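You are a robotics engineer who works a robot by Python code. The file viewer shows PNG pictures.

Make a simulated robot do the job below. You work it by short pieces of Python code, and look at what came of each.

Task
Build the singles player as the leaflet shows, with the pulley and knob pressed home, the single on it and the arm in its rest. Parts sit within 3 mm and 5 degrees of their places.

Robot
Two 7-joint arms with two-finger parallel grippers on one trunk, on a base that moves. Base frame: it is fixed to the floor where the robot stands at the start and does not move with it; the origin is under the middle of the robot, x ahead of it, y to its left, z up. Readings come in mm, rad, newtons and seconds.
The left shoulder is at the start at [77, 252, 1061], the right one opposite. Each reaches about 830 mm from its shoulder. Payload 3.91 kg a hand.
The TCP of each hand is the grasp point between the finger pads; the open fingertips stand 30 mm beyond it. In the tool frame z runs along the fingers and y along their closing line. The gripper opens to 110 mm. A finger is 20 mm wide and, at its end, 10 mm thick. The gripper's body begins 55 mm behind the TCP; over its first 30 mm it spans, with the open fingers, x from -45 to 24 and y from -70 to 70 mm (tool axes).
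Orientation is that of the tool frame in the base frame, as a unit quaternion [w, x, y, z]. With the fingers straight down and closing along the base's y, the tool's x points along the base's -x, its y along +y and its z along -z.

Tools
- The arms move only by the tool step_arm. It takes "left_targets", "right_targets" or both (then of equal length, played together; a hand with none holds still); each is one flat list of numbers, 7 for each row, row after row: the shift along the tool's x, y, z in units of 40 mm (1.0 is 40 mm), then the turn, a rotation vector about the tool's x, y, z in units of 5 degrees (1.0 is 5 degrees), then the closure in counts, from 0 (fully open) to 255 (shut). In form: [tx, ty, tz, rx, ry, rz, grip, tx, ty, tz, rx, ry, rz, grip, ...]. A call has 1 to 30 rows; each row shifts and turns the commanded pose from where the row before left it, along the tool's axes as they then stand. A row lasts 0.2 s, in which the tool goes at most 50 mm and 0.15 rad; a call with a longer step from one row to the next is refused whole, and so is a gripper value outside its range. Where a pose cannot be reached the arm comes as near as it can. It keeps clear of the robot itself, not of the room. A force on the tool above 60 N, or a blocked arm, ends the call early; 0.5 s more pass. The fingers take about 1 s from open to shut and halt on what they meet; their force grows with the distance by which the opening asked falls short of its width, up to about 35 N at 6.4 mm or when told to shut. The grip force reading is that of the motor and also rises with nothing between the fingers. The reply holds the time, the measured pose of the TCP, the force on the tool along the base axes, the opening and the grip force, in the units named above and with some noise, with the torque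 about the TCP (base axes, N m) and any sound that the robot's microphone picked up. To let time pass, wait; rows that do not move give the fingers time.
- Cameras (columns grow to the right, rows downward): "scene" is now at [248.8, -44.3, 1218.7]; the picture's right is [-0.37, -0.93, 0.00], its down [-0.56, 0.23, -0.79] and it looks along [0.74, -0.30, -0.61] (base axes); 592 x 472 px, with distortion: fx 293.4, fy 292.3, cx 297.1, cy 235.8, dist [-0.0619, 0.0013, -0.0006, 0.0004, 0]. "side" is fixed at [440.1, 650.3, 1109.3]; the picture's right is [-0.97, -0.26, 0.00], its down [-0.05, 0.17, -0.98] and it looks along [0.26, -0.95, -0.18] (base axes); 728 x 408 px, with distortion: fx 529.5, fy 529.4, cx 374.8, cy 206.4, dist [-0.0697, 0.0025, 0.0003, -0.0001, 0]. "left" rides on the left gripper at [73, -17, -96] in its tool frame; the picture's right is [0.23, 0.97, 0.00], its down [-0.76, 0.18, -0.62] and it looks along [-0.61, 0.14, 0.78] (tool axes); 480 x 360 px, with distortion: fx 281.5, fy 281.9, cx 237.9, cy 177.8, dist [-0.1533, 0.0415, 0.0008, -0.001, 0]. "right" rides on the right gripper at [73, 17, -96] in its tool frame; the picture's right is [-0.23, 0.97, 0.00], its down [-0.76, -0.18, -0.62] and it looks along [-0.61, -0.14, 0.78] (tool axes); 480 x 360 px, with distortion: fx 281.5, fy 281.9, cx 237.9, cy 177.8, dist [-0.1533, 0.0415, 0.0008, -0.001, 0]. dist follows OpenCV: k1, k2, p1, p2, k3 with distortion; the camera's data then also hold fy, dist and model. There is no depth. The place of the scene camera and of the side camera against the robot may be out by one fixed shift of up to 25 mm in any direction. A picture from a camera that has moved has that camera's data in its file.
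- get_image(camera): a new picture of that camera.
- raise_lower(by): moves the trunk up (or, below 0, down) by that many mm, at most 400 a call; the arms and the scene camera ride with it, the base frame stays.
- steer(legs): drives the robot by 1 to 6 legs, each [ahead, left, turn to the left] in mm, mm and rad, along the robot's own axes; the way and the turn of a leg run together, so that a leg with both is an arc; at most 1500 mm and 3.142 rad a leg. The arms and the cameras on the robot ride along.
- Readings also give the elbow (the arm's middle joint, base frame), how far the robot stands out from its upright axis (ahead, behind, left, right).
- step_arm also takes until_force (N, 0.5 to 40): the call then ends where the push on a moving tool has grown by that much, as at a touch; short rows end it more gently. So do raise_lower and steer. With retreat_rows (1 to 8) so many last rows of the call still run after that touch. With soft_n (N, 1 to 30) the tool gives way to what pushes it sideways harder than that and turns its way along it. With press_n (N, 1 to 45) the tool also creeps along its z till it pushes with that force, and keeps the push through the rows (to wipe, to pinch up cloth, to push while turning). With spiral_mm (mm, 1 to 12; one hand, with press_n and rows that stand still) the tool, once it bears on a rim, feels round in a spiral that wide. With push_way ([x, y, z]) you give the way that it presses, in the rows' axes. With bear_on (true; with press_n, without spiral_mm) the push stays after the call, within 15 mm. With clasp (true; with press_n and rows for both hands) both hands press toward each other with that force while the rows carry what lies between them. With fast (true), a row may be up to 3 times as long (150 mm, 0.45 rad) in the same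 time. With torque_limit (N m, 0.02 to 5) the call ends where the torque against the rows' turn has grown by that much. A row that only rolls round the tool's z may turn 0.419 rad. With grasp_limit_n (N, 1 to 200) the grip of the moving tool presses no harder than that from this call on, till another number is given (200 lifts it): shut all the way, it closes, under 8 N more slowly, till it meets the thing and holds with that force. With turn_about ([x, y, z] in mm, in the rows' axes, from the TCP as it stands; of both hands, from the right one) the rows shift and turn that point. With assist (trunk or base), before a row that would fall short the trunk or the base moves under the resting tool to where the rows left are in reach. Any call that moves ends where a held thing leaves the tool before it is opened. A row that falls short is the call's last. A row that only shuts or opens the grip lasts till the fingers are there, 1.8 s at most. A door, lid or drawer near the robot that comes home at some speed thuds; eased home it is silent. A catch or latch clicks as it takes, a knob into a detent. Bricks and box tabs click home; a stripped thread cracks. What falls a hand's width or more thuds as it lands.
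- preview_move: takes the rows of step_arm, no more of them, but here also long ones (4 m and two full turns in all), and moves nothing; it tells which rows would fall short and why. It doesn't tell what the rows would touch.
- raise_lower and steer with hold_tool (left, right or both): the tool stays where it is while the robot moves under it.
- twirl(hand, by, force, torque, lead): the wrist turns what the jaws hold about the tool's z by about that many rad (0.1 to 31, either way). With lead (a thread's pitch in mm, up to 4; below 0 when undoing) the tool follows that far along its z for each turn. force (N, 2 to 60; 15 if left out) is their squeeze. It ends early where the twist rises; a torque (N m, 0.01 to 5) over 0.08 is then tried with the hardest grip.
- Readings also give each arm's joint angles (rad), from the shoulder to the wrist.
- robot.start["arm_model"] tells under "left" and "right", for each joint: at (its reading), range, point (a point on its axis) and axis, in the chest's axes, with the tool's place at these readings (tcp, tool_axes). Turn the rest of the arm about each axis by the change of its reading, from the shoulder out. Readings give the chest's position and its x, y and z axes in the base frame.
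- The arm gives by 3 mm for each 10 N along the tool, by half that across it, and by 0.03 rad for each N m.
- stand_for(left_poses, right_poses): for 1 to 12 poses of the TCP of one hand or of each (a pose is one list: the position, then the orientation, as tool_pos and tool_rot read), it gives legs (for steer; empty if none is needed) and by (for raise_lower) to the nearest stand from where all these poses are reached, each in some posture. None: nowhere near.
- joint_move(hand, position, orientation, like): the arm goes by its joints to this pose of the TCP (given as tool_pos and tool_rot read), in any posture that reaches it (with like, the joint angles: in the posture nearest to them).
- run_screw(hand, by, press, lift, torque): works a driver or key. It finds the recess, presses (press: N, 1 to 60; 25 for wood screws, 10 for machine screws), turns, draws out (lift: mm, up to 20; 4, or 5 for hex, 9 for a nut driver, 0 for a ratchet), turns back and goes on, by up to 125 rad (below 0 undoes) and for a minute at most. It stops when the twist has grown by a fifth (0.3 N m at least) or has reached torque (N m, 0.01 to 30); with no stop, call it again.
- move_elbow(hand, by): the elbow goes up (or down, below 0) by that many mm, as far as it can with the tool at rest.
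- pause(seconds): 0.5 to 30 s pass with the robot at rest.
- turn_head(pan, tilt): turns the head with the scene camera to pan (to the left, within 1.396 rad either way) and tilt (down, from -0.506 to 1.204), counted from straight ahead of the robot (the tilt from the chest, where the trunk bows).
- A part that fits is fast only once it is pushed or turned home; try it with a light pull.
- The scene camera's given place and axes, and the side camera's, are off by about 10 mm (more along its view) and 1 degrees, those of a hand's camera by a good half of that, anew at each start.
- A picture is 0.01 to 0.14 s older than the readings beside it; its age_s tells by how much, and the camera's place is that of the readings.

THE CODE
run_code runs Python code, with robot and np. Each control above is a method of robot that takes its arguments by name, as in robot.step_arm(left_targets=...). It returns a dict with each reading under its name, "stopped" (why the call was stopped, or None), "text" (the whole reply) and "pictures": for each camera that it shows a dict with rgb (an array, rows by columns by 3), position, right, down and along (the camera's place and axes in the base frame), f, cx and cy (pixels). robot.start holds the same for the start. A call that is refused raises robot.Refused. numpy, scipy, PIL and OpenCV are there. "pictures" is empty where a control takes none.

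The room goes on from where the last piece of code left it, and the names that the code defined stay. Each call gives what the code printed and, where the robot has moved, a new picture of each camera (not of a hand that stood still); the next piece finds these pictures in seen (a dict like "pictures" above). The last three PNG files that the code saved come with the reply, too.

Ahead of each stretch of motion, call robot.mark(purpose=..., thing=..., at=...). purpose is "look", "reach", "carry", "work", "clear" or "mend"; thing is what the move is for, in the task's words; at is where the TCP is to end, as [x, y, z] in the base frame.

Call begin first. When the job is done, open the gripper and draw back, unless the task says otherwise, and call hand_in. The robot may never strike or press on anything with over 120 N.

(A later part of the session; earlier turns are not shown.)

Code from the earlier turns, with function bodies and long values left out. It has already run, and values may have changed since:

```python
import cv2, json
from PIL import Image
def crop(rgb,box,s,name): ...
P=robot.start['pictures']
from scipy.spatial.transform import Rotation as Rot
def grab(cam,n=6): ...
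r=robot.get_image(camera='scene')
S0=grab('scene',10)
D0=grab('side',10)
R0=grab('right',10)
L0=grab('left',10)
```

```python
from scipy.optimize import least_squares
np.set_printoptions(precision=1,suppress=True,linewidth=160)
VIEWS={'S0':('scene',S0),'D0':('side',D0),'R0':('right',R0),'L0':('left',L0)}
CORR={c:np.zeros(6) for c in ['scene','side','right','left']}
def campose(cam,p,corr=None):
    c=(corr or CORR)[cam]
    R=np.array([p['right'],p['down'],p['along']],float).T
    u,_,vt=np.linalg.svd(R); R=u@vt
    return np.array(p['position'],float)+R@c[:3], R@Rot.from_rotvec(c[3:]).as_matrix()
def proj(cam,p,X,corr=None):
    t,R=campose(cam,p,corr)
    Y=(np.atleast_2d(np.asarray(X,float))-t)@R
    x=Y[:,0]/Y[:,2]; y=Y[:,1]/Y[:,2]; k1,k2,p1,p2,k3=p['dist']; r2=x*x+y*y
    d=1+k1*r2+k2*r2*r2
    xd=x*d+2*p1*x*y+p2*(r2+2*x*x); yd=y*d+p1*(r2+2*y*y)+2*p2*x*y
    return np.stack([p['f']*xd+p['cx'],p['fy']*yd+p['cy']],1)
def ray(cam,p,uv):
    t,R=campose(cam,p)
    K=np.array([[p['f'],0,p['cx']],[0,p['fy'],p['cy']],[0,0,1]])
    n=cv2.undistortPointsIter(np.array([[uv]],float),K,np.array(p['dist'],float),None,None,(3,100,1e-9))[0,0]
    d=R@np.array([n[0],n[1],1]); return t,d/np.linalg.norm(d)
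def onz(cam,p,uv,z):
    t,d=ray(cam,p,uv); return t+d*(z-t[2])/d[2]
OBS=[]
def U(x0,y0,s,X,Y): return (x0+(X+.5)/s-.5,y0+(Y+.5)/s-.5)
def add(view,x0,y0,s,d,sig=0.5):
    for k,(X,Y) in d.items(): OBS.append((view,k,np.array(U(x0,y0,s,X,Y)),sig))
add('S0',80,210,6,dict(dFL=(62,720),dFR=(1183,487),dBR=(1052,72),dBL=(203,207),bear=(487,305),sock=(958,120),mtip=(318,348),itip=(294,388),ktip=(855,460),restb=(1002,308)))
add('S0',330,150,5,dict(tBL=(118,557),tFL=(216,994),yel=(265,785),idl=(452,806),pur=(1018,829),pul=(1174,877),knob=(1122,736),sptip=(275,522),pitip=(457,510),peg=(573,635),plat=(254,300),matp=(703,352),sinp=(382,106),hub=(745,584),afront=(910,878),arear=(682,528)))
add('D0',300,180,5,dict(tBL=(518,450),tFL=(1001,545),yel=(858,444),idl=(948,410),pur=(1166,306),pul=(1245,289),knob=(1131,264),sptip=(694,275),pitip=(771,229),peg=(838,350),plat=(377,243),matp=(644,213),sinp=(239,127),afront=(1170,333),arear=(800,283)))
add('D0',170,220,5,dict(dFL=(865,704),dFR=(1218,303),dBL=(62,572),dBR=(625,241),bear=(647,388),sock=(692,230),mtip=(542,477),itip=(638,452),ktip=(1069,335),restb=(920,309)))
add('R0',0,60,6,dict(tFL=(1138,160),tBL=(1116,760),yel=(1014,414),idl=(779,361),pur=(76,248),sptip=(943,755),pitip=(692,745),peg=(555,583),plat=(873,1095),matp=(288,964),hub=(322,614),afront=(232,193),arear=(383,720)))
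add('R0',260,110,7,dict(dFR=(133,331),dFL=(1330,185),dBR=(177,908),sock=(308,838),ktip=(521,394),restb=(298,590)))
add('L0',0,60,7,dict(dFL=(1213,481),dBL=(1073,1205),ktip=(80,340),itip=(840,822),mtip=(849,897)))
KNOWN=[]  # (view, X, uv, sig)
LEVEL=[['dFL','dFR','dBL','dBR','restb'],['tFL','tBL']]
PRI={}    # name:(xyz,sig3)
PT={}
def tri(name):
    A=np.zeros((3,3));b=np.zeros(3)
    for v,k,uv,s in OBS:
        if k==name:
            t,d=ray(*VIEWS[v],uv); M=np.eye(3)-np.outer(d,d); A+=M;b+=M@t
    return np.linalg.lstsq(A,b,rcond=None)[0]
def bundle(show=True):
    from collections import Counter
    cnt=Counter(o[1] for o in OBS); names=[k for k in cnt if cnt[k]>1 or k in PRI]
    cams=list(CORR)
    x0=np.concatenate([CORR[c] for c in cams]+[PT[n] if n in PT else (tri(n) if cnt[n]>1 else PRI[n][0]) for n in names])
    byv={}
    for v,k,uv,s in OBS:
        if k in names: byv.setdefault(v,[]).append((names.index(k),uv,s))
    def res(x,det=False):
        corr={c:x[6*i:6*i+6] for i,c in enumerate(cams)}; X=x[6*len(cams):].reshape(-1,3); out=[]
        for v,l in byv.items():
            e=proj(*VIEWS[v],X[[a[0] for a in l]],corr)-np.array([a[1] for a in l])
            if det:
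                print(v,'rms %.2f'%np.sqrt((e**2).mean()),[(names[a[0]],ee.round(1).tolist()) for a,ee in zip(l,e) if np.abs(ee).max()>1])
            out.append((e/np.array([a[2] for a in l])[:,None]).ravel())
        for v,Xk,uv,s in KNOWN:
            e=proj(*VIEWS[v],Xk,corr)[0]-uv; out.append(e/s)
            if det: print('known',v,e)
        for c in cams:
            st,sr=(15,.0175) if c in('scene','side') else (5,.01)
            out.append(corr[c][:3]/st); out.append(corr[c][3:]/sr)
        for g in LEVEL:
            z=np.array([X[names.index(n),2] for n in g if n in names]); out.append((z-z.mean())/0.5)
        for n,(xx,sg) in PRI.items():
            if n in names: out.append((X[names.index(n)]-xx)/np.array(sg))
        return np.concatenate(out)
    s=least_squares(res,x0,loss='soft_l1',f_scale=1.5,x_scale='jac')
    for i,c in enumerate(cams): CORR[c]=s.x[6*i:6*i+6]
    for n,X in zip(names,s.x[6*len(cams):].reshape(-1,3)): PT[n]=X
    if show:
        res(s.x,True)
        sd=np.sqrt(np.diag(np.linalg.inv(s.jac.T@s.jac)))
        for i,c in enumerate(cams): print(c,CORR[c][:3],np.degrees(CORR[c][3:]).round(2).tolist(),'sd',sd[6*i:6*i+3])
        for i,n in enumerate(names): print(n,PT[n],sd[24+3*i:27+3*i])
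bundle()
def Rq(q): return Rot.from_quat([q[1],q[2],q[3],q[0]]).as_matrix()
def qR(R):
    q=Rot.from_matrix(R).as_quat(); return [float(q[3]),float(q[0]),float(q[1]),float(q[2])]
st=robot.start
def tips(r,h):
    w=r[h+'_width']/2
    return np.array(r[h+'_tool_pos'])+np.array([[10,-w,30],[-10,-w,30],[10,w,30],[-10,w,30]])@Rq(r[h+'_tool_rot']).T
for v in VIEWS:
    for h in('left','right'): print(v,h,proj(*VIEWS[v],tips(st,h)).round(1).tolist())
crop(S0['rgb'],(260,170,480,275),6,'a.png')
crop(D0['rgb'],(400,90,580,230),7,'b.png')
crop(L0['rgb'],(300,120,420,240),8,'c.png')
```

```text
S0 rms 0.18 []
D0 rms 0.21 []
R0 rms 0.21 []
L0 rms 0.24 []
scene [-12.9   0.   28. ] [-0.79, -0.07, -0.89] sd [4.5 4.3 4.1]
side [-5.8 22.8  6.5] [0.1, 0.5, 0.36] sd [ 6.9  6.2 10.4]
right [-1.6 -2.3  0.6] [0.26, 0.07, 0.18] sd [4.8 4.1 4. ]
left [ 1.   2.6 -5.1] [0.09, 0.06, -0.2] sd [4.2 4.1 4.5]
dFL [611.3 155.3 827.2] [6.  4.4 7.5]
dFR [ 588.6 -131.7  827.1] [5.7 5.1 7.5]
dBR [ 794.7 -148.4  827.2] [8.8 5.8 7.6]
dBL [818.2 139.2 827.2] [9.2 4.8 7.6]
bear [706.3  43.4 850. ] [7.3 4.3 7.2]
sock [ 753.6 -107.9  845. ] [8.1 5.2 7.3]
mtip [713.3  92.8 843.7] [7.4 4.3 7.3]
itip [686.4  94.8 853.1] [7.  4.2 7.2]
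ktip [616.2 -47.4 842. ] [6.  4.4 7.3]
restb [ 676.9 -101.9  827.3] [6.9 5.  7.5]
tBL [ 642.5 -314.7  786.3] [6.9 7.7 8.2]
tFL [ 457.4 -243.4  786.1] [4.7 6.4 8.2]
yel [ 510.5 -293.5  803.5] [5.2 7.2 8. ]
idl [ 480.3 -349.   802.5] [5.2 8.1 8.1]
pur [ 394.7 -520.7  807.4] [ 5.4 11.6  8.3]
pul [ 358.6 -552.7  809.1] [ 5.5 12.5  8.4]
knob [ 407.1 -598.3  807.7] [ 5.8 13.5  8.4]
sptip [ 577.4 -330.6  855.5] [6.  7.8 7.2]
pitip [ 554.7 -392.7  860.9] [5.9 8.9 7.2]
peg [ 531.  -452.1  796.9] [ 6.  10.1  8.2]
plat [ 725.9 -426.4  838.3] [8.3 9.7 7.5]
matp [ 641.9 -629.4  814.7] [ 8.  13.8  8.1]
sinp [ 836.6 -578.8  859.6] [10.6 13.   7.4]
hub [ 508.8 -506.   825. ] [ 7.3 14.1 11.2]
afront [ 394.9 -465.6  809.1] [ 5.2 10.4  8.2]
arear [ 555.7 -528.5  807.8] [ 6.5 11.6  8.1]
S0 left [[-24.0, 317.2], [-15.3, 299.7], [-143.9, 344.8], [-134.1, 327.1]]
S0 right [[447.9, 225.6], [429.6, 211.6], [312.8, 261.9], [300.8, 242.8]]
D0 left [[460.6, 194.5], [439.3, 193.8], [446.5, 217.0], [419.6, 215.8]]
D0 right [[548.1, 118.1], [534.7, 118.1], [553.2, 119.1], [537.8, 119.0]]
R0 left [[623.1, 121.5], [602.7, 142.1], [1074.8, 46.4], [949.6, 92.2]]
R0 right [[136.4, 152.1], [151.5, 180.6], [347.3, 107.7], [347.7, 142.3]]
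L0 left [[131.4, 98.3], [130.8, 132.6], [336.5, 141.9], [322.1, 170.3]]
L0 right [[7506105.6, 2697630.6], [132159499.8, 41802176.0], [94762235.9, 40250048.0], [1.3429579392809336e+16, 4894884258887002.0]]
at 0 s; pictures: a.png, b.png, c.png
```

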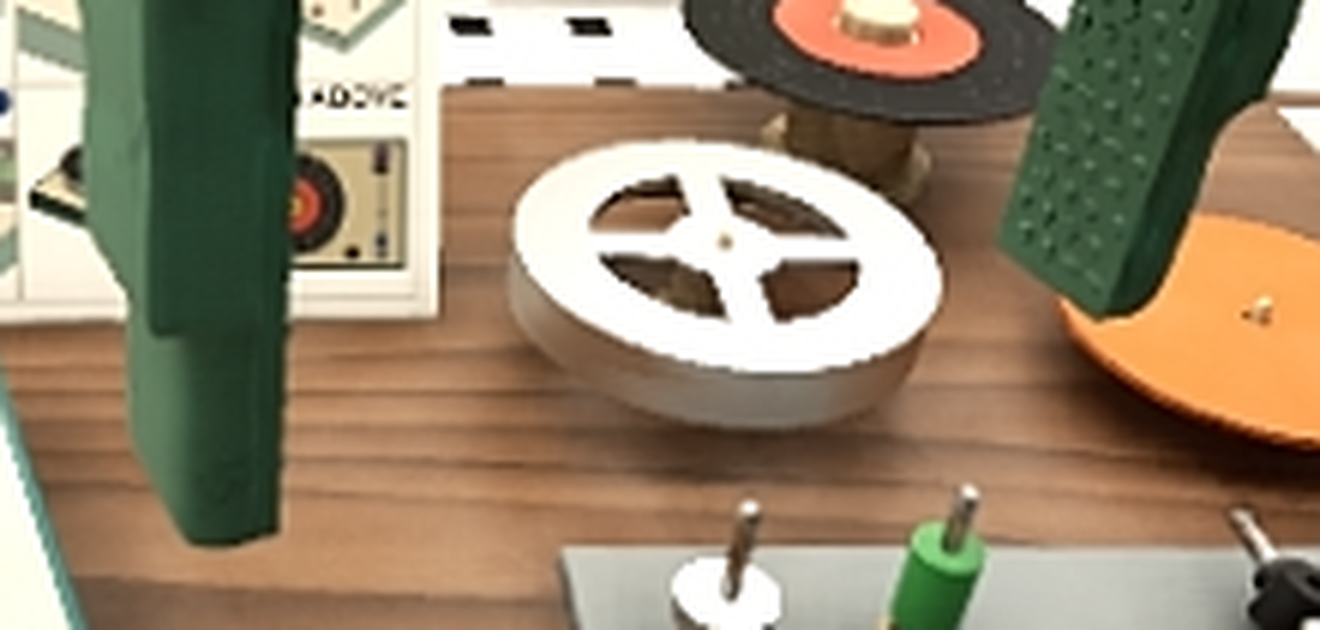

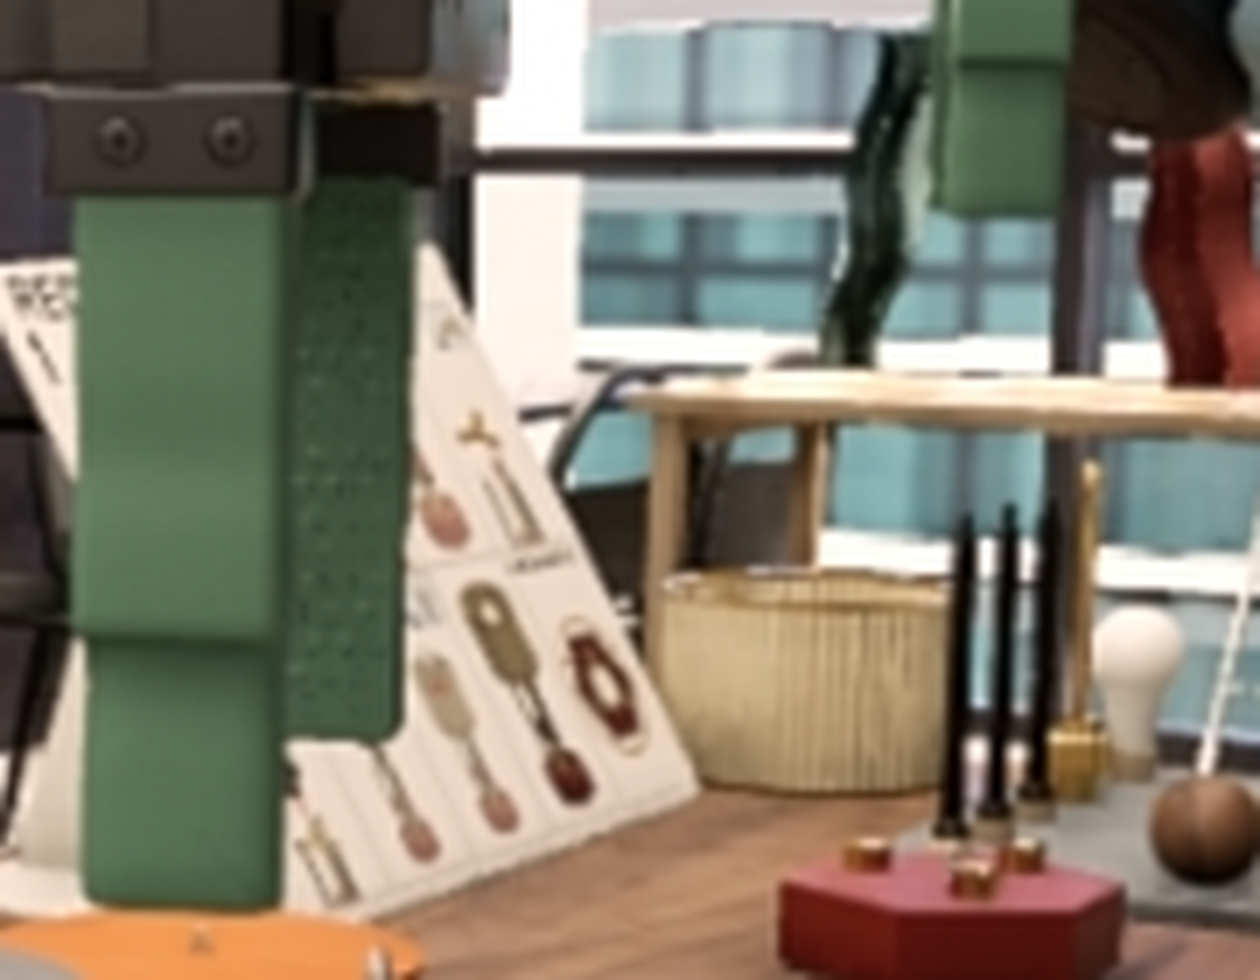

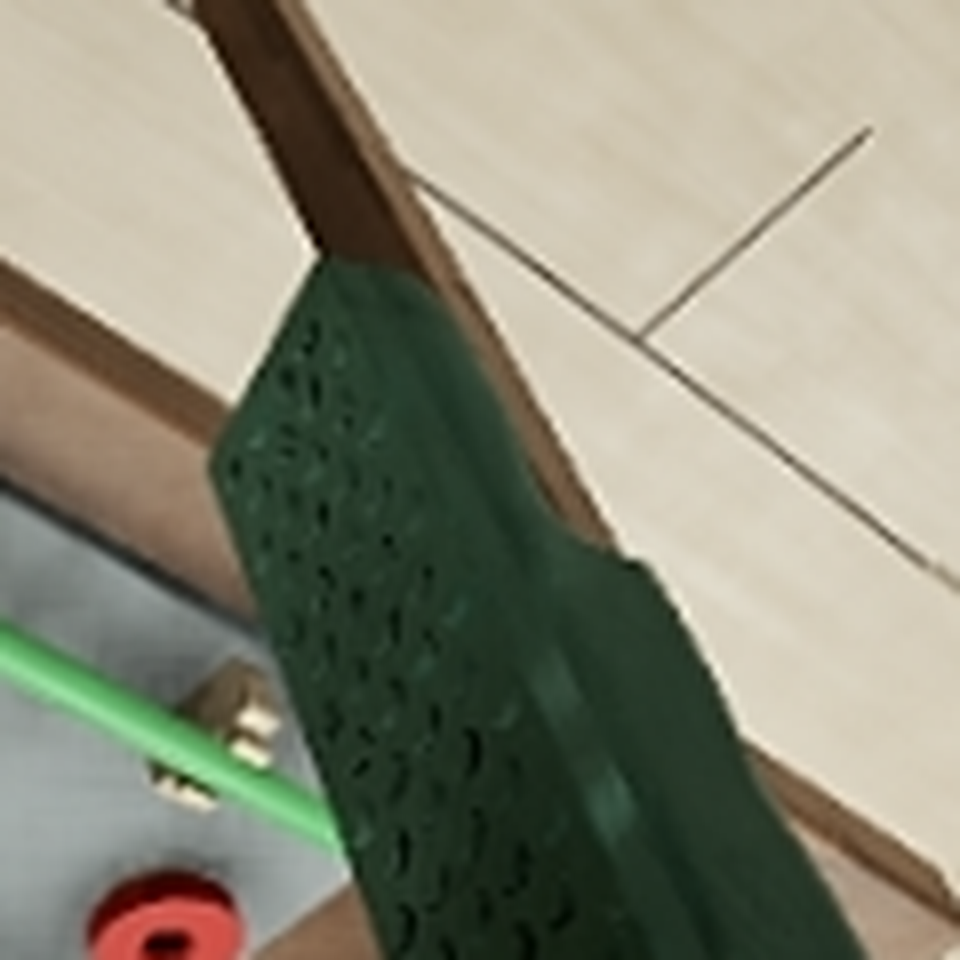

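```python
TR=tips(st,'right'); TL=tips(st,'left')
def kn(v,X,uv,s=1.0): KNOWN.append((v,np.array(X),np.array(uv),s))
KNOWN.clear()
kn('R0',TR[0],U(0,60,6,857,580)); kn('R0',TR[1],U(0,60,6,942,745)); kn('R0',TR[2],U(260,110,7,655,25)); kn('R0',TR[3],U(260,110,7,652,250))
kn('L0',TL[0],U(0,60,7,950,340)); kn('L0',TL[1],U(0,60,7,943,565)); kn('L0',TL[2],U(300,120,8,325,256)); kn('L0',TL[3],U(300,120,8,208,462))
kn('S0',TR[0],U(260,170,6,1103,320)); kn('S0',TR[1],U(260,170,6,997,250)); kn('S0',TR[2],U(260,170,6,280,535))
kn('D0',TL[0],U(400,90,7,402,742)); kn('D0',TL[2]+[0,3,0],U(400,90,7,283,910)); kn('D0',TL[3]+[0,5,0],U(400,90,7,85,906))
kn('D0',TR[2]+[0,3,0],U(400,90,7,1062,217)); kn('D0',TR[3]+[0,3,0],U(400,90,7,950,215))
bundle()
```

```text
S0 rms 0.19 []
D0 rms 0.22 []
R0 rms 0.21 []
L0 rms 0.30 []
known R0 [-0.3 -0.5]
known R0 [0.3 0.3]
known R0 [-0.1 -0.7]
known R0 [0.  1.2]
known L0 [ 0.1 -0.8]
known L0 [0.4 0.5]
known L0 [-0.2 -0.8]
known L0 [-0.3  1.1]
known S0 [-0.3  0.7]
known S0 [-0.6 -1.5]
known S0 [0.7 0.5]
known D0 [-0.8  0.3]
known D0 [-0.1  0.1]
known D0 [ 0.5 -0.1]
known D0 [-0.  -0.7]
known D0 [ 0.4 -0.6]
scene [-9.   2.  27.6] [-0.67, -0.17, -0.95] sd [0.9 1.  0.8]
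side [-0.2 21.6  9.6] [0.1, 0.4, 0.27] sd [1.2 1.2 4.5]
right [-4.8 -4.5  0. ] [0.18, 0.15, 0.12] sd [0.6 0.7 0.6]
left [-0.2 -2.4 -5.7] [-0.1, -0.22, -0.42] sd [0.9 0.8 0.7]
dFL [607.3 151.8 828.2] [1.5 1.2 1.7]
dFR [ 585.1 -134.   828.2] [1.7 1.1 1.7]
dBR [ 790.7 -150.2  828.3] [3.2 1.7 1.8]
dBL [813.8 136.1 828.1] [3.3 1.6 1.8]
bear [702.3  40.6 851. ] [2.3 1.4 1.7]
sock [ 749.6 -110.   846.1] [2.8 1.4 1.9]
mtip [709.1  89.7 844.5] [2.3 1.3 1.7]
itip [682.3  91.7 854. ] [2.1 1.2 1.6]
ktip [612.5 -49.9 843. ] [1.7 1.1 1.6]
restb [ 673.1 -104.2  828.4] [2.3 1.3 1.8]
tBL [ 639.  -315.8  788. ] [2.7 2.3 2.3]
tFL [ 454.6 -245.1  787.9] [1.5 1.5 2.3]
yel [ 507.4 -294.8  805.3] [1.8 1.9 2.3]
idl [ 477.4 -350.   804.4] [1.8 2.3 2.5]
pur [ 392.5 -520.1  809.7] [1.7 4.5 3.2]
pul [ 356.8 -551.5  811.5] [1.8 5.3 3.5]
knob [ 405.  -596.9  810. ] [2.1 6.1 3.6]
sptip [ 574.1 -331.7  856.9] [2.2 2.2 2.1]
pitip [ 551.6 -393.5  862.3] [2.2 2.8 2.3]
peg [ 528.1 -452.3  798.8] [2.4 3.6 2.9]
plat [ 722.4 -427.1  839.6] [3.6 3.4 2.6]
matp [ 638.9 -628.8  816.3] [3.8 6.4 3.5]
sinp [ 833.2 -579.   860.8] [5.2 5.9 3.1]
hub [ 506.  -505.9  826.8] [4.9 9.4 8.3]
afront [ 392.7 -465.5  811.3] [1.6 3.6 3. ]
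arear [ 552.8 -528.3  809.6] [2.8 4.7 3.2]
at 0 s; pictures: none, as the robot has not moved
```

```python
from PIL import ImageDraw
def ortho(cam,p,c,half,s,name=None,grid=10,ax=((0,-1,0),(-1,0,0))):
    # plane through c; picture right = ax[0], picture down = ax[1]
    hw,hh=(half,half) if np.isscalar(half) else half
    u=(np.arange(int(2*hw*s))+.5)/s-hw; v=(np.arange(int(2*hh*s))+.5)/s-hh
    uu,vv=np.meshgrid(u,v); X=np.array(c,float)+uu[...,None]*np.array(ax[0])+vv[...,None]*np.array(ax[1])
    m=proj(cam,p,X.reshape(-1,3)).reshape(uu.shape+(2,)).astype(np.float32)
    im=Image.fromarray(cv2.remap(np.asarray(p['rgb'],np.uint8),m[...,0],m[...,1],cv2.INTER_CUBIC))
    d=ImageDraw.Draw(im,'RGBA')
    if grid:
        for g in np.arange(-(hw//grid)*grid,hw+1e-6,grid):
            d.line([((g+hw)*s,0),((g+hw)*s,2*hh*s)],fill=(255,0,0,150) if abs(g)<1e-6 else (0,200,255,70)); d.text(((g+hw)*s+2,2),'%g'%g,fill=(255,0,255,255))
        for g in np.arange(-(hh//grid)*grid,hh+1e-6,grid):
            d.line([(0,(g+hh)*s),(2*hw*s,(g+hh)*s)],fill=(255,0,0,150) if abs(g)<1e-6 else (0,200,255,70)); d.text((2,(g+hh)*s+2),'%g'%g,fill=(255,0,255,255))
    if name: im.save(name)
    return im
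def hcat(ims,name,cols=None):
    cols=cols or len(ims); w=max(i.width for i in ims);h=max(i.height for i in ims)
    o=Image.new('RGB',(w*cols,h*((len(ims)+cols-1)//cols)))
    for k,i in enumerate(ims): o.paste(i,((k%cols)*w,(k//cols)*h))
    o.save(name)
ortho('scene',S0,[650,-250,785],(600,400),1.3,'a.png',grid=100)
hcat([ortho('scene',S0,PT['plat'],100,3,grid=20),ortho('scene',S0,PT['matp']-[0,0,5],100,3,grid=20),ortho('scene',S0,PT['sinp']-[0,0,8],100,3,grid=20),ortho('right',R0,PT['plat'],100,3,grid=20)],'b.png',2)
def sideview(p,c,half,s,grid=10,cam='side'):
    t,_=campose(cam,p); d=np.array(c)-t; d[2]=0; d/=np.linalg.norm(d)
    return ortho(cam,p,c,half,s,None,grid,ax=((d[1],-d[0],0),(0,0,-1)))
hcat([sideview(D0,PT[k],(100,90),3.5) for k in('plat','matp','sinp','hub')],'c.png',2)
```

```text
at 0 s; pictures: a.png, b.png, c.png
```

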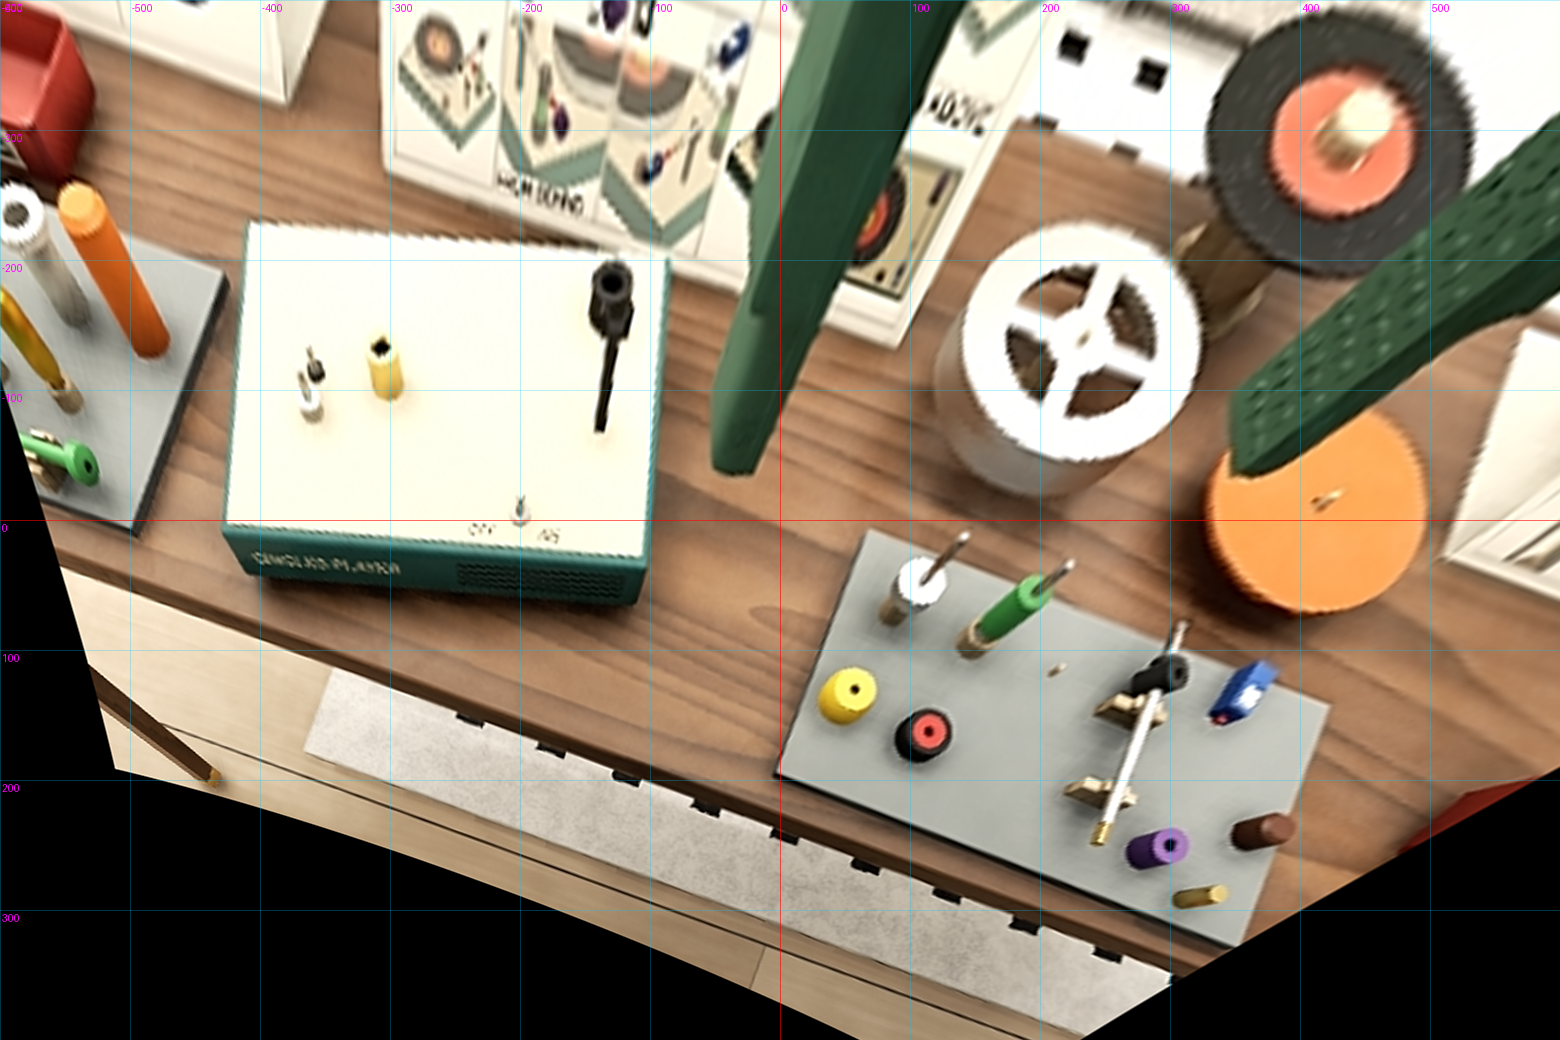

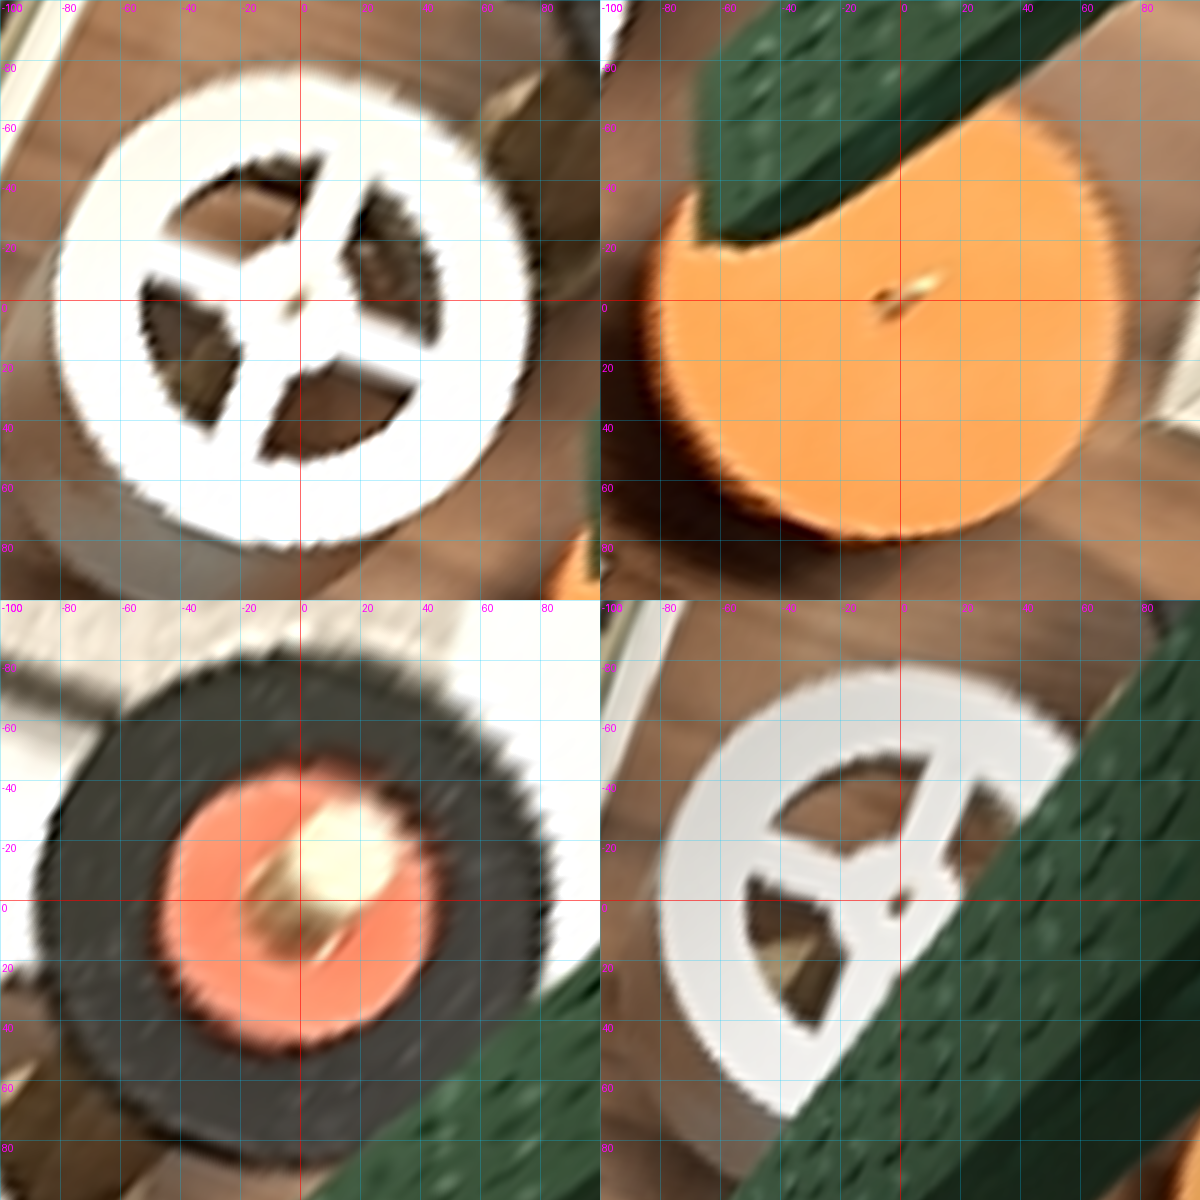

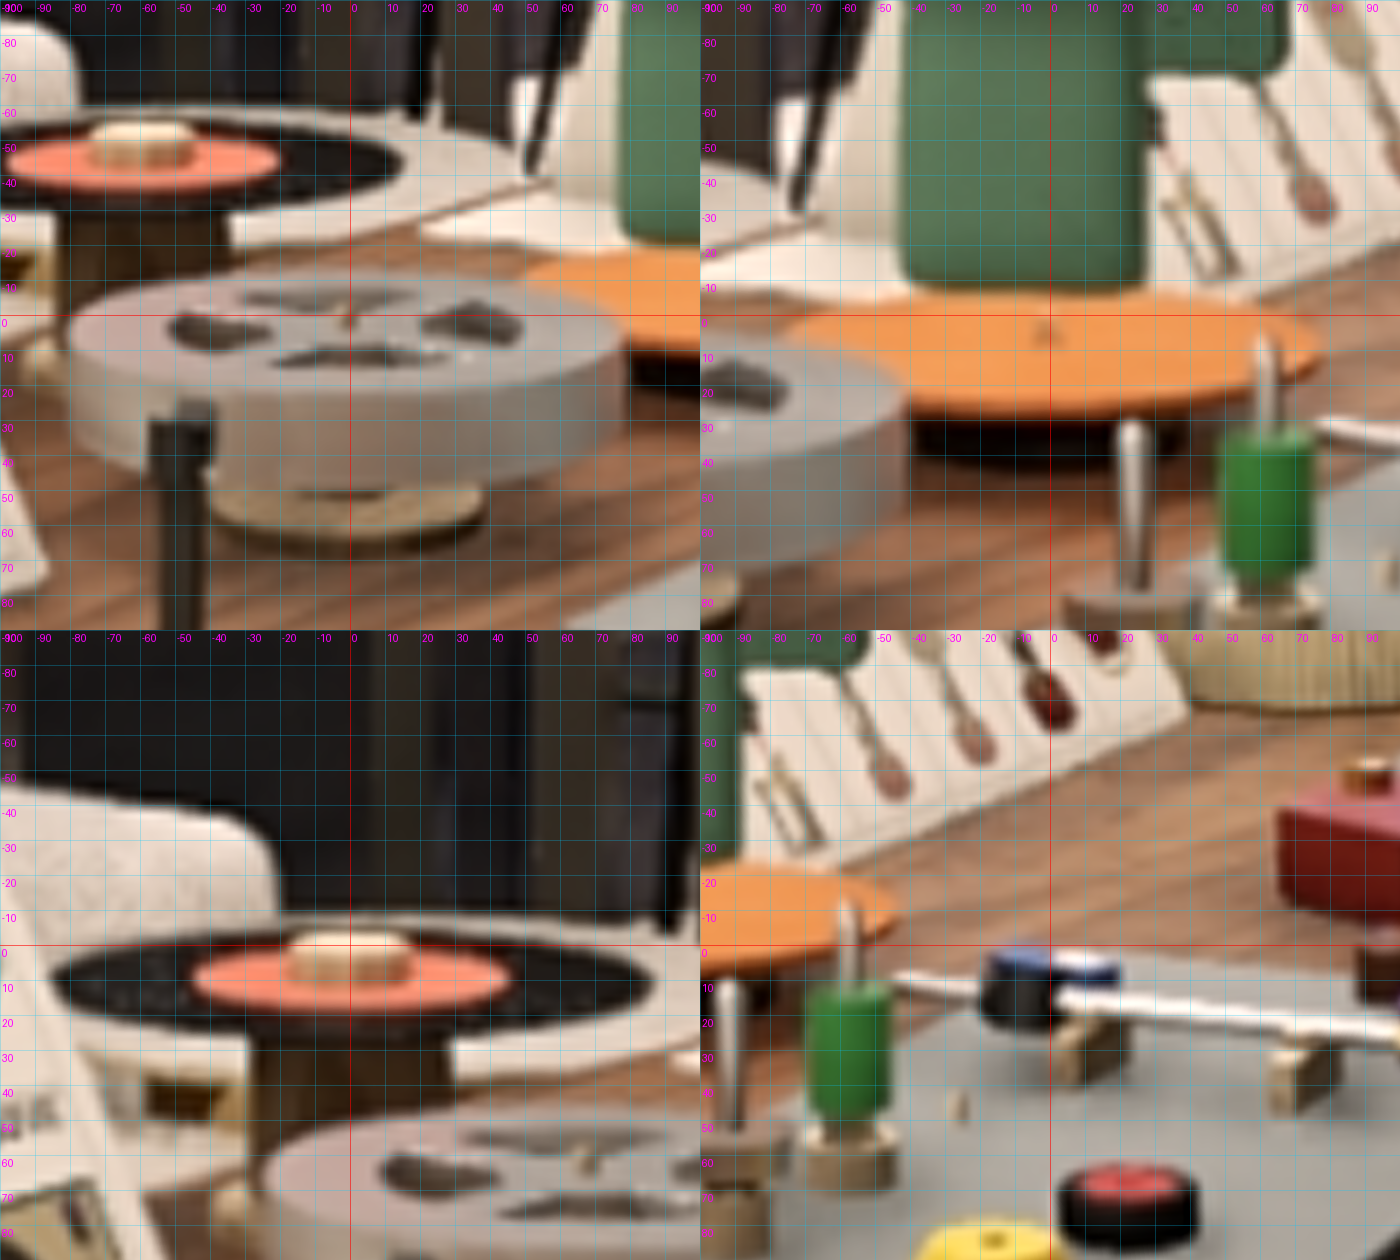

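```python
for uv in [(0,363),(100,367),(200,369),(300,369),(400,367),(500,363),(590,357)]:
    print(uv,onz('scene',S0,uv,782))
crop(S0['rgb'],(0,330,592,400),3,'a.png')
TH=np.radians(-21); NV=np.array([np.cos(TH),np.sin(TH),0]); LV=np.array([-np.sin(TH),np.cos(TH),0])
def Rz(d): return Rot.from_euler('z',d,degrees=True).as_matrix()
RD=np.diag([-1.,1,-1])
def down(yaw): return Rz(yaw)@RD
def pose(p,R): return [float(a) for a in p]+qR(R)
for k in PT: print(k,round(PT[k]@NV),round(PT[k]@LV),end='; ')
def sf(**kw):
    try:
        r=robot.stand_for(**kw); print(r['text']); return r
    except robot.Refused as e: print('refused',e)
print()
up=np.array([0,0,1.])
sf(right_poses=[pose(PT[k]+up*20,down(-21)) for k in('pul','knob','mtip','plat','sock')])
sf(right_poses=[pose(PT['matp']+up*15-LV*80,down(-21+90))],left_poses=[pose(PT['matp']+up*15+LV*80,down(-21-90))])
sf(right_poses=[pose(PT['sinp']+up*15-LV*92,down(-21+90))],left_poses=[pose(PT['sinp']+up*15+LV*92,down(-21-90))])
sf(right_poses=[pose(PT['bear']+up*50-LV*92,down(-21+90))],left_poses=[pose(PT['bear']+up*50+LV*92,down(-21-90))])
for n in(850,900,950,1000,1050,1100):
    print(n); sf(right_poses=[pose(NV*n+LV*-250+up*880,down(-21))],left_poses=[pose(NV*n+LV*250+up*880,down(-21))])
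```

```text
(0, 363) [627.1 309.  782. ]
(100, 367) [571.  151.9 782. ]
(200, 369) [518.4   8.9 782. ]
(300, 369) [ 467.1 -129.5  782. ]
(400, 367) [ 415.2 -269.7  782. ]
(500, 363) [ 359.6 -418.5  782. ]
(590, 357) [ 303.4 -569.1  782. ]
dFL 513 359; dFR 594 85; dBR 792 143; dBL 711 419; bear 641 290; sock 739 166; mtip 630 338; itip 604 330; ktip 590 173; restb 666 144; tBL 710 -66; tFL 512 -66; yel 579 -93; idl 571 -156; pur 553 -345; pul 531 -387; knob 592 -412; sptip 655 -104; pitip 656 -170; peg 655 -233; plat 827 -140; matp 822 -358; sinp 985 -242; hub 654 -291; afront 533 -294; arear 705 -295; 
legs: [[225.0, 75.0, 0.0]]
by: 0.0
legs: [[225.0, -450.0, 0.0]]
by: 0.0
legs: [[300.0, -450.0, 0.0], [0.0, 0.0, -0.262]]
by: 0.0
legs: [[225.0, 0.0, 0.0]]
by: 0.0
850
legs: [[375.0, -75.0, 0.0]]
by: 0.0
900
legs: [[300.0, -150.0, 0.0], [0.0, 0.0, -0.262]]
by: 0.0
950
legs: [[375.0, -150.0, 0.0], [0.0, 0.0, -0.262]]
by: 0.0
1000
legs: [[375.0, -225.0, 0.0], [0.0, 0.0, -0.262]]
by: 0.0
1050
legs: [[450.0, -225.0, 0.0], [0.0, 0.0, -0.262]]
by: 100.0
1100
legs: [[450.0, -225.0, 0.0], [0.0, 0.0, -0.262]]
by: 100.0
at 0 s; pictures: scene, side, a.png
```

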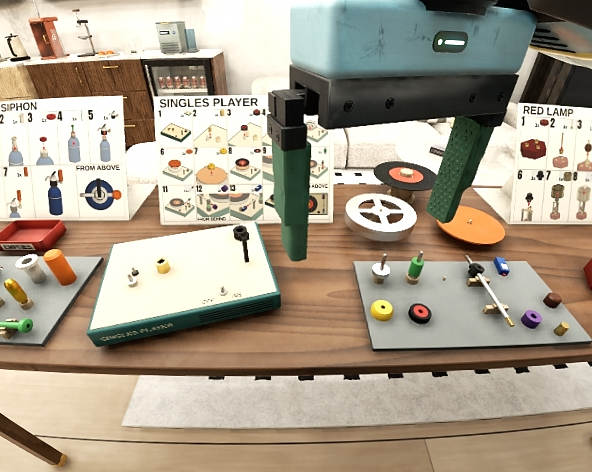

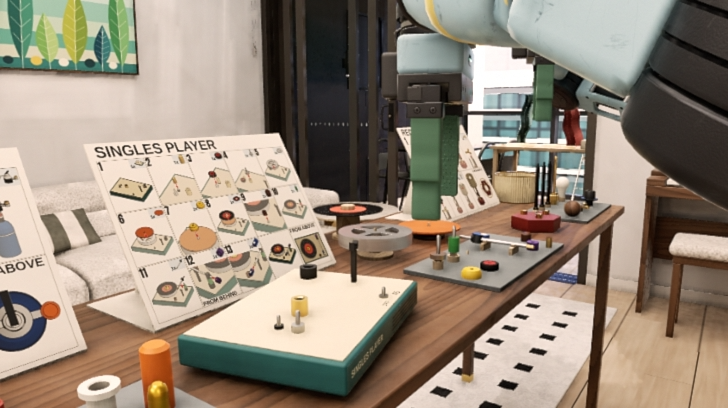

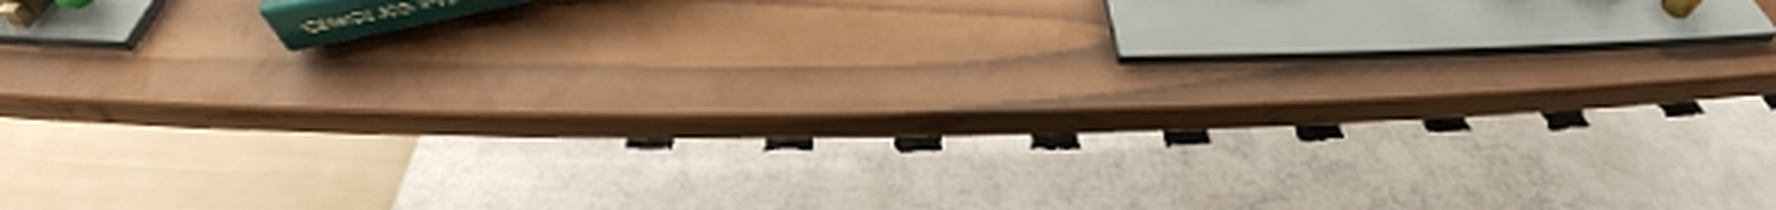

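```python
for n in(1150,1200,1300,1400):
    print(n); sf(right_poses=[pose(NV*n+LV*-250+up*880,down(-21))],left_poses=[pose(NV*n+LV*250+up*880,down(-21))])
AM=robot.start['arm_model']
def fk(h,q):
    m=AM[h]; R=np.eye(3); t=np.zeros(3); pts=[]; axs=[]
    for i in range(7):
        a=np.array(m['axis'][i]); a=a/np.linalg.norm(a); p=np.array(m['point'][i])
        pts.append(R@p+t); axs.append(R@a)
        Ri=Rot.from_rotvec(a*(q[i]-m['at'][i])).as_matrix()
        t=t+R@(p-Ri@p); R=R@Ri
    return R@np.array(m['tcp'])+t, R@np.array(m['tool_axes']).T, np.array(pts), np.array(axs)
CH_R0=np.array(st['chest axes']).T; CH_P0=np.array([62.6,0,1072.])
def chest(x,y,hd,dz=0): return Rz(hd)@CH_P0+[x,y,dz], Rz(hd)@CH_R0
def ik(h,p,R,ch,q0):
    cp,cR=ch; pl=cR.T@(np.array(p)-cp); Rl=cR.T@R; rg=np.array(AM[h]['range']); q0=np.clip(q0,rg[:,0]+.021,rg[:,1]-.021)
    def f(q):
        a,B,_,_=fk(h,q); return np.concatenate([(a-pl),200*Rot.from_matrix(B@Rl.T).as_rotvec(),1.0*(q-q0)])
    s=least_squares(f,q0,bounds=(rg[:,0]+.02,rg[:,1]-.02),max_nfev=60)
    return s.x,np.linalg.norm(s.fun[:6]),cR@fk(h,s.x)[2][3]+cp
a,B,_,_=fk('right',st['right_joint angles']); print(CH_R0@a+st['chest position'],(CH_R0@B).round(2).tolist())
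def NL(n,l,z=0): return NV*n+LV*l+up*z
def test(stand,items,dz=0):
    b=NL(*stand[:2]); ch=chest(b[0],b[1],stand[2],dz)
    for nm,h,p,R in items:
        q,e,el=ik(h,p,R,ch,np.array(st[h+'_joint angles']))
        print('  ',nm,h,'err %.1f'%e,q.round(2).tolist(),'elbow',el.round())
for stand in[(200,180,-21),(260,180,-21),(300,180,-21)]:
    print(stand)
    test(stand,[(k,'right',PT[k]+up*20,down(-21)) for k in('pul','knob','idl','yel','mtip','plat','sock','ktip')]+[('clasp','right',PT['bear']+up*50-LV*88,down(69)),('clasp','left',PT['bear']+up*50+LV*88,down(-111))])
for k,stand in[('matp',(260,-250,-21)),('sinp',(340,-240,-21))]:
    print(stand);test(stand,[(k,'right',PT[k]+up*20-LV*88,down(69)),(k,'left',PT[k]+up*20+LV*88,down(-111))])
```

```text
1150
legs: None
by: None
1200
legs: None
by: None
1300
legs: None
by: None
1400
legs: None
by: None
[ 402.1 -155.5 1105.5] [[-1.0, -0.0, 0.0], [-0.0, 1.0, -0.0], [-0.0, -0.0, -1.0]]
(200, 180, -21)
   pul right err 1.6 [1.84, 1.82, -1.47, 1.97, -1.58, 1.38, -2.98] elbow [  69. -457. 1080.]
   knob right err 11.3 [1.39, 1.66, -1.01, 1.76, -1.58, 1.39, -2.98] elbow [ 123. -482. 1075.]
   idl right err 0.0 [1.94, 1.37, -1.53, 2.34, -1.71, 1.49, -2.17] elbow [ 209. -500. 1044.]
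   yel right err 0.0 [1.92, 1.17, -1.5, 2.35, -1.72, 1.54, -1.96] elbow [ 275. -498. 1030.]
   mtip right err 0.0 [2.12, -0.22, -1.57, 1.34, -1.59, 1.57, -1.58] elbow [ 569. -185. 1055.]
   plat right err 0.0 [2.07, 0.73, -1.49, 1.26, -1.63, 1.59, -2.61] elbow [ 415. -449. 1046.]
   sock right err 0.0 [2.09, 0.22, -1.52, 1.46, -1.62, 1.6, -1.9] elbow [ 529. -326. 1048.]
   ktip right err 0.0 [2.04, 0.28, -1.5, 2.01, -1.64, 1.65, -1.42] elbow [ 518. -343. 1032.]
   clasp right err 23.8 [2.17, 0.19, -1.52, 1.83, -1.57, 1.62, -2.98] elbow [ 533. -317. 1076.]
   clasp left err 65.0 [2.84, 0.61, -2.32, 2.32, -1.57, 1.04, -2.98] elbow [ 693.  382. 1231.]
(260, 180, -21)
   pul right err 8.0 [1.7, 2.01, -1.43, 2.12, -1.57, 1.27, -2.98] elbow [  84. -446. 1113.]
   knob right err 12.8 [1.65, 1.83, -1.32, 1.92, -1.57, 1.33, -2.98] elbow [ 130. -480. 1094.]
   idl right err 8.2 [1.99, 1.49, -1.62, 2.49, -1.71, 1.47, -2.14] elbow [ 224. -516. 1052.]
   yel right err 12.2 [1.96, 1.24, -1.59, 2.49, -1.7, 1.52, -1.89] elbow [ 307. -522. 1038.]
   mtip right err 0.0 [2.11, -0.22, -1.57, 1.54, -1.6, 1.58, -1.38] elbow [ 625. -207. 1053.]
   plat right err 0.0 [2.04, 0.89, -1.46, 1.58, -1.63, 1.6, -2.45] elbow [ 422. -496. 1042.]
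   sock right err 0.0 [2.07, 0.28, -1.51, 1.71, -1.63, 1.62, -1.71] elbow [ 575. -364. 1042.]
   ktip right err 0.0 [2.02, 0.25, -1.51, 2.18, -1.64, 1.66, -1.22] elbow [ 579. -356. 1026.]
   clasp right err 0.0 [2.11, 0.18, -1.46, 1.95, -1.55, 1.68, -2.94] elbow [ 590. -338. 1057.]
   clasp left err 41.7 [1.92, 0.78, -1.22, 2.4, -1.57, 1.89, -2.98] elbow [ 784.  391. 1017.]
(300, 180, -21)
   pul right err 14.3 [1.56, 2.13, -1.4, 2.21, -1.57, 1.15, -2.98] elbow [ 105. -436. 1149.]
   knob right err 16.1 [1.62, 1.94, -1.35, 2.02, -1.57, 1.26, -2.98] elbow [ 140. -474. 1113.]
   idl right err 34.7 [2.1, 1.56, -1.76, 2.49, -1.63, 1.46, -2.21] elbow [ 241. -526. 1054.]
   yel right err 40.6 [2.05, 1.26, -1.7, 2.49, -1.62, 1.49, -1.9] elbow [ 340. -537. 1046.]
   mtip right err 0.0 [2.11, -0.24, -1.57, 1.64, -1.6, 1.58, -1.26] elbow [ 662. -215. 1053.]
   plat right err 0.0 [2.02, 0.99, -1.45, 1.77, -1.63, 1.61, -2.37] elbow [ 429. -521. 1041.]
   sock right err 0.0 [2.06, 0.3, -1.5, 1.86, -1.63, 1.64, -1.58] elbow [ 609. -384. 1038.]
   ktip right err 0.0 [2.01, 0.2, -1.51, 2.28, -1.64, 1.67, -1.07] elbow [ 623. -357. 1023.]
   clasp right err 0.0 [2.1, 0.16, -1.45, 2.07, -1.54, 1.69, -2.81] elbow [ 631. -345. 1055.]
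   clasp left err 23.3 [1.76, 0.77, -1.04, 2.49, -1.53, 1.99, -2.98] elbow [814. 380. 982.]
(260, -250, -21)
   matp right err 86.7 [2.72, 0.39, -2.55, 1.98, -1.74, 0.72, -2.98] elbow [ 354. -793. 1214.]
   matp left err 73.3 [2.41, 0.09, -2.05, 1.61, -1.57, 1.07, -2.98] elbow [ 622. -234. 1139.]
(340, -240, -21)
   sinp right err 114.1 [2.72, 0.13, -2.49, 1.7, -1.57, 0.64, -2.98] elbow [ 478. -737. 1224.]
   sinp left err 114.0 [2.71, 0.13, -2.47, 1.69, -1.57, 0.66, -2.98] elbow [ 678. -220. 1221.]
at 0 s; pictures: scene, side
```

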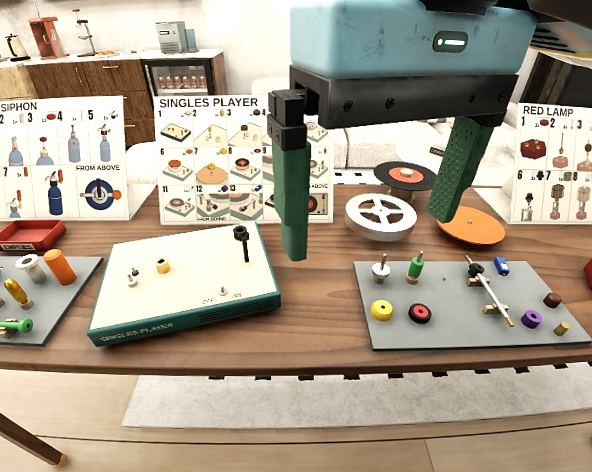

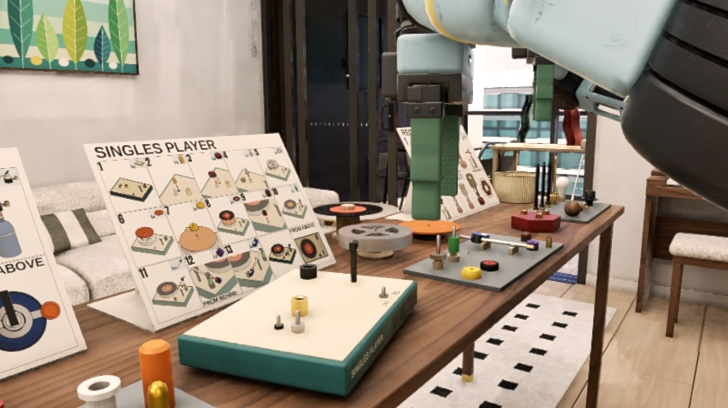

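```python
robot.mark(purpose='reach',thing='pulley',at=[357,-551,825])
LAST=robot.raise_lower(by=80); print(LAST['text'])
CH_R0=np.array(LAST['chest axes']).T; b=LAST['robot x, y, heading']; CH_P0=np.array(LAST['chest position'])-[b[0],b[1],0]
def testxy(x,y,hd,items):
    print((x,y,hd)); ch=chest(x,y,hd)
    for nm,h,p,R in items:
        q,e,el=ik(h,p,R,ch,np.array(LAST[h+'_joint angles']))
        print('  ',nm,h,'err %.1f'%e,q.round(2).tolist(),'elbow',el.round())
its=[(k,'right',PT[k]+up*20,down(y)) for k,y in(('pul',-60),('knob',-60),('idl',-21),('sptip',-21),('mtip',-15),('plat',-66),('sock',-15),('ktip',-15))]
for s_ in[(170,80,0),(200,70,0),(200,80,-5)]: testxy(*s_,its)
```

```text
time_s: 1.6
left_tool_pos: [501.7, 210.8, 1117.9]
left_tool_rot: [-0.001, -0.001, 1.0, 0.0]
left_ft_force: [-0.9, -0.6, -0.2]
left_ft_torque: [0.04, 0.01, -0.01]
left_width: 110.0
left_grip_force: 0.1
left_joint angles: [2.126, 0.674, -1.178, 1.682, -1.438, 2.007, -2.089]
left_elbow: [339.9, 437.5, 1177.1]
right_tool_pos: [403.3, -154.3, 1183.9]
right_tool_rot: [-0.002, 0.0, 1.0, 0.0]
right_ft_force: [0.0, -0.5, 0.0]
right_ft_torque: [-0.03, 0.02, -0.01]
right_width: 109.8
right_grip_force: 0.1
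right_joint angles: [2.33, 0.614, -1.178, 1.883, -1.129, 2.007, -1.723]
right_elbow: [337.4, -422.0, 1230.8]
trunk travel left (down, up): [-404.0, 110.0]
robot x, y, heading: [-3.3, -0.4, -0.002]
stands out: [552.0, 290.0, 515.0, 494.0]
chest position: [46.2, 0.2, 1147.4]
chest axes: [[0.8938, 0.0, -0.4484], [0.0, 1.0, 0.0], [0.4484, 0.0, 0.8938]]
head pan, tilt: [-0.384, 0.654]
(170, 80, 0)
   pul right err 0.0 [1.98, 2.14, -1.91, 1.93, -1.68, 1.2, -2.29] elbow [  83. -468. 1137.]
   knob right err 0.0 [1.96, 1.95, -1.89, 1.68, -1.58, 1.18, -2.37] elbow [ 140. -491. 1137.]
   idl right err 0.0 [1.78, 1.65, -1.78, 2.28, -1.87, 1.21, -2.1] elbow [ 238. -505. 1132.]
   sptip right err 0.0 [1.84, 1.41, -1.59, 2.07, -1.7, 1.4, -2.11] elbow [ 318. -495. 1122.]
   mtip right err 0.0 [1.88, 0.12, -1.61, 1.3, -1.7, 1.48, -1.69] elbow [ 567. -183. 1086.]
   plat right err 0.0 [1.82, 1.07, -1.52, 1.24, -1.62, 1.41, -1.82] elbow [ 419. -449. 1100.]
   sock right err 0.0 [1.87, 0.57, -1.56, 1.43, -1.7, 1.48, -2.01] elbow [ 530. -325. 1089.]
   ktip right err 0.0 [1.8, 0.63, -1.55, 1.97, -1.8, 1.53, -1.53] elbow [ 516. -343. 1071.]
(200, 70, 0)
   pul right err 0.0 [1.99, 2.23, -1.93, 1.99, -1.71, 1.2, -2.31] elbow [  85. -461. 1136.]
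   knob right err 0.0 [1.98, 2.05, -1.91, 1.76, -1.62, 1.19, -2.37] elbow [ 140. -490. 1136.]
   idl right err 0.0 [1.78, 1.72, -1.82, 2.37, -1.93, 1.2, -2.06] elbow [ 247. -515. 1136.]
   sptip right err 0.0 [1.85, 1.47, -1.61, 2.18, -1.72, 1.39, -2.05] elbow [ 329. -510. 1125.]
   mtip right err 0.0 [1.87, 0.13, -1.6, 1.42, -1.72, 1.49, -1.59] elbow [ 597. -196. 1083.]
   plat right err 0.0 [1.81, 1.17, -1.53, 1.42, -1.63, 1.4, -1.73] elbow [ 423. -475. 1104.]
   sock right err 0.0 [1.85, 0.61, -1.55, 1.58, -1.72, 1.49, -1.91] elbow [ 553. -346. 1086.]
   ktip right err 0.0 [1.78, 0.62, -1.56, 2.07, -1.82, 1.55, -1.43] elbow [ 546. -351. 1066.]
(200, 80, -5)
   pul right err 0.0 [1.96, 2.07, -1.9, 1.95, -1.69, 1.19, -2.28] elbow [  84. -469. 1139.]
   knob right err 0.0 [1.93, 1.89, -1.86, 1.71, -1.59, 1.18, -2.36] elbow [ 139. -493. 1138.]
   idl right err 0.0 [1.76, 1.58, -1.76, 2.31, -1.89, 1.23, -2.09] elbow [ 238. -510. 1126.]
   sptip right err 0.0 [1.83, 1.34, -1.57, 2.1, -1.71, 1.42, -2.09] elbow [ 321. -501. 1117.]
   mtip right err 0.0 [1.88, 0.03, -1.62, 1.33, -1.71, 1.48, -1.66] elbow [ 575. -187. 1086.]
   plat right err 0.0 [1.82, 1.01, -1.52, 1.3, -1.65, 1.42, -1.79] elbow [ 419. -459. 1098.]
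   sock right err 0.0 [1.87, 0.49, -1.57, 1.47, -1.71, 1.48, -1.98] elbow [ 537. -331. 1087.]
   ktip right err 0.0 [1.8, 0.54, -1.57, 2.0, -1.81, 1.55, -1.5] elbow [ 525. -345. 1068.]
at 2 s; pictures: scene, right, left, side
```

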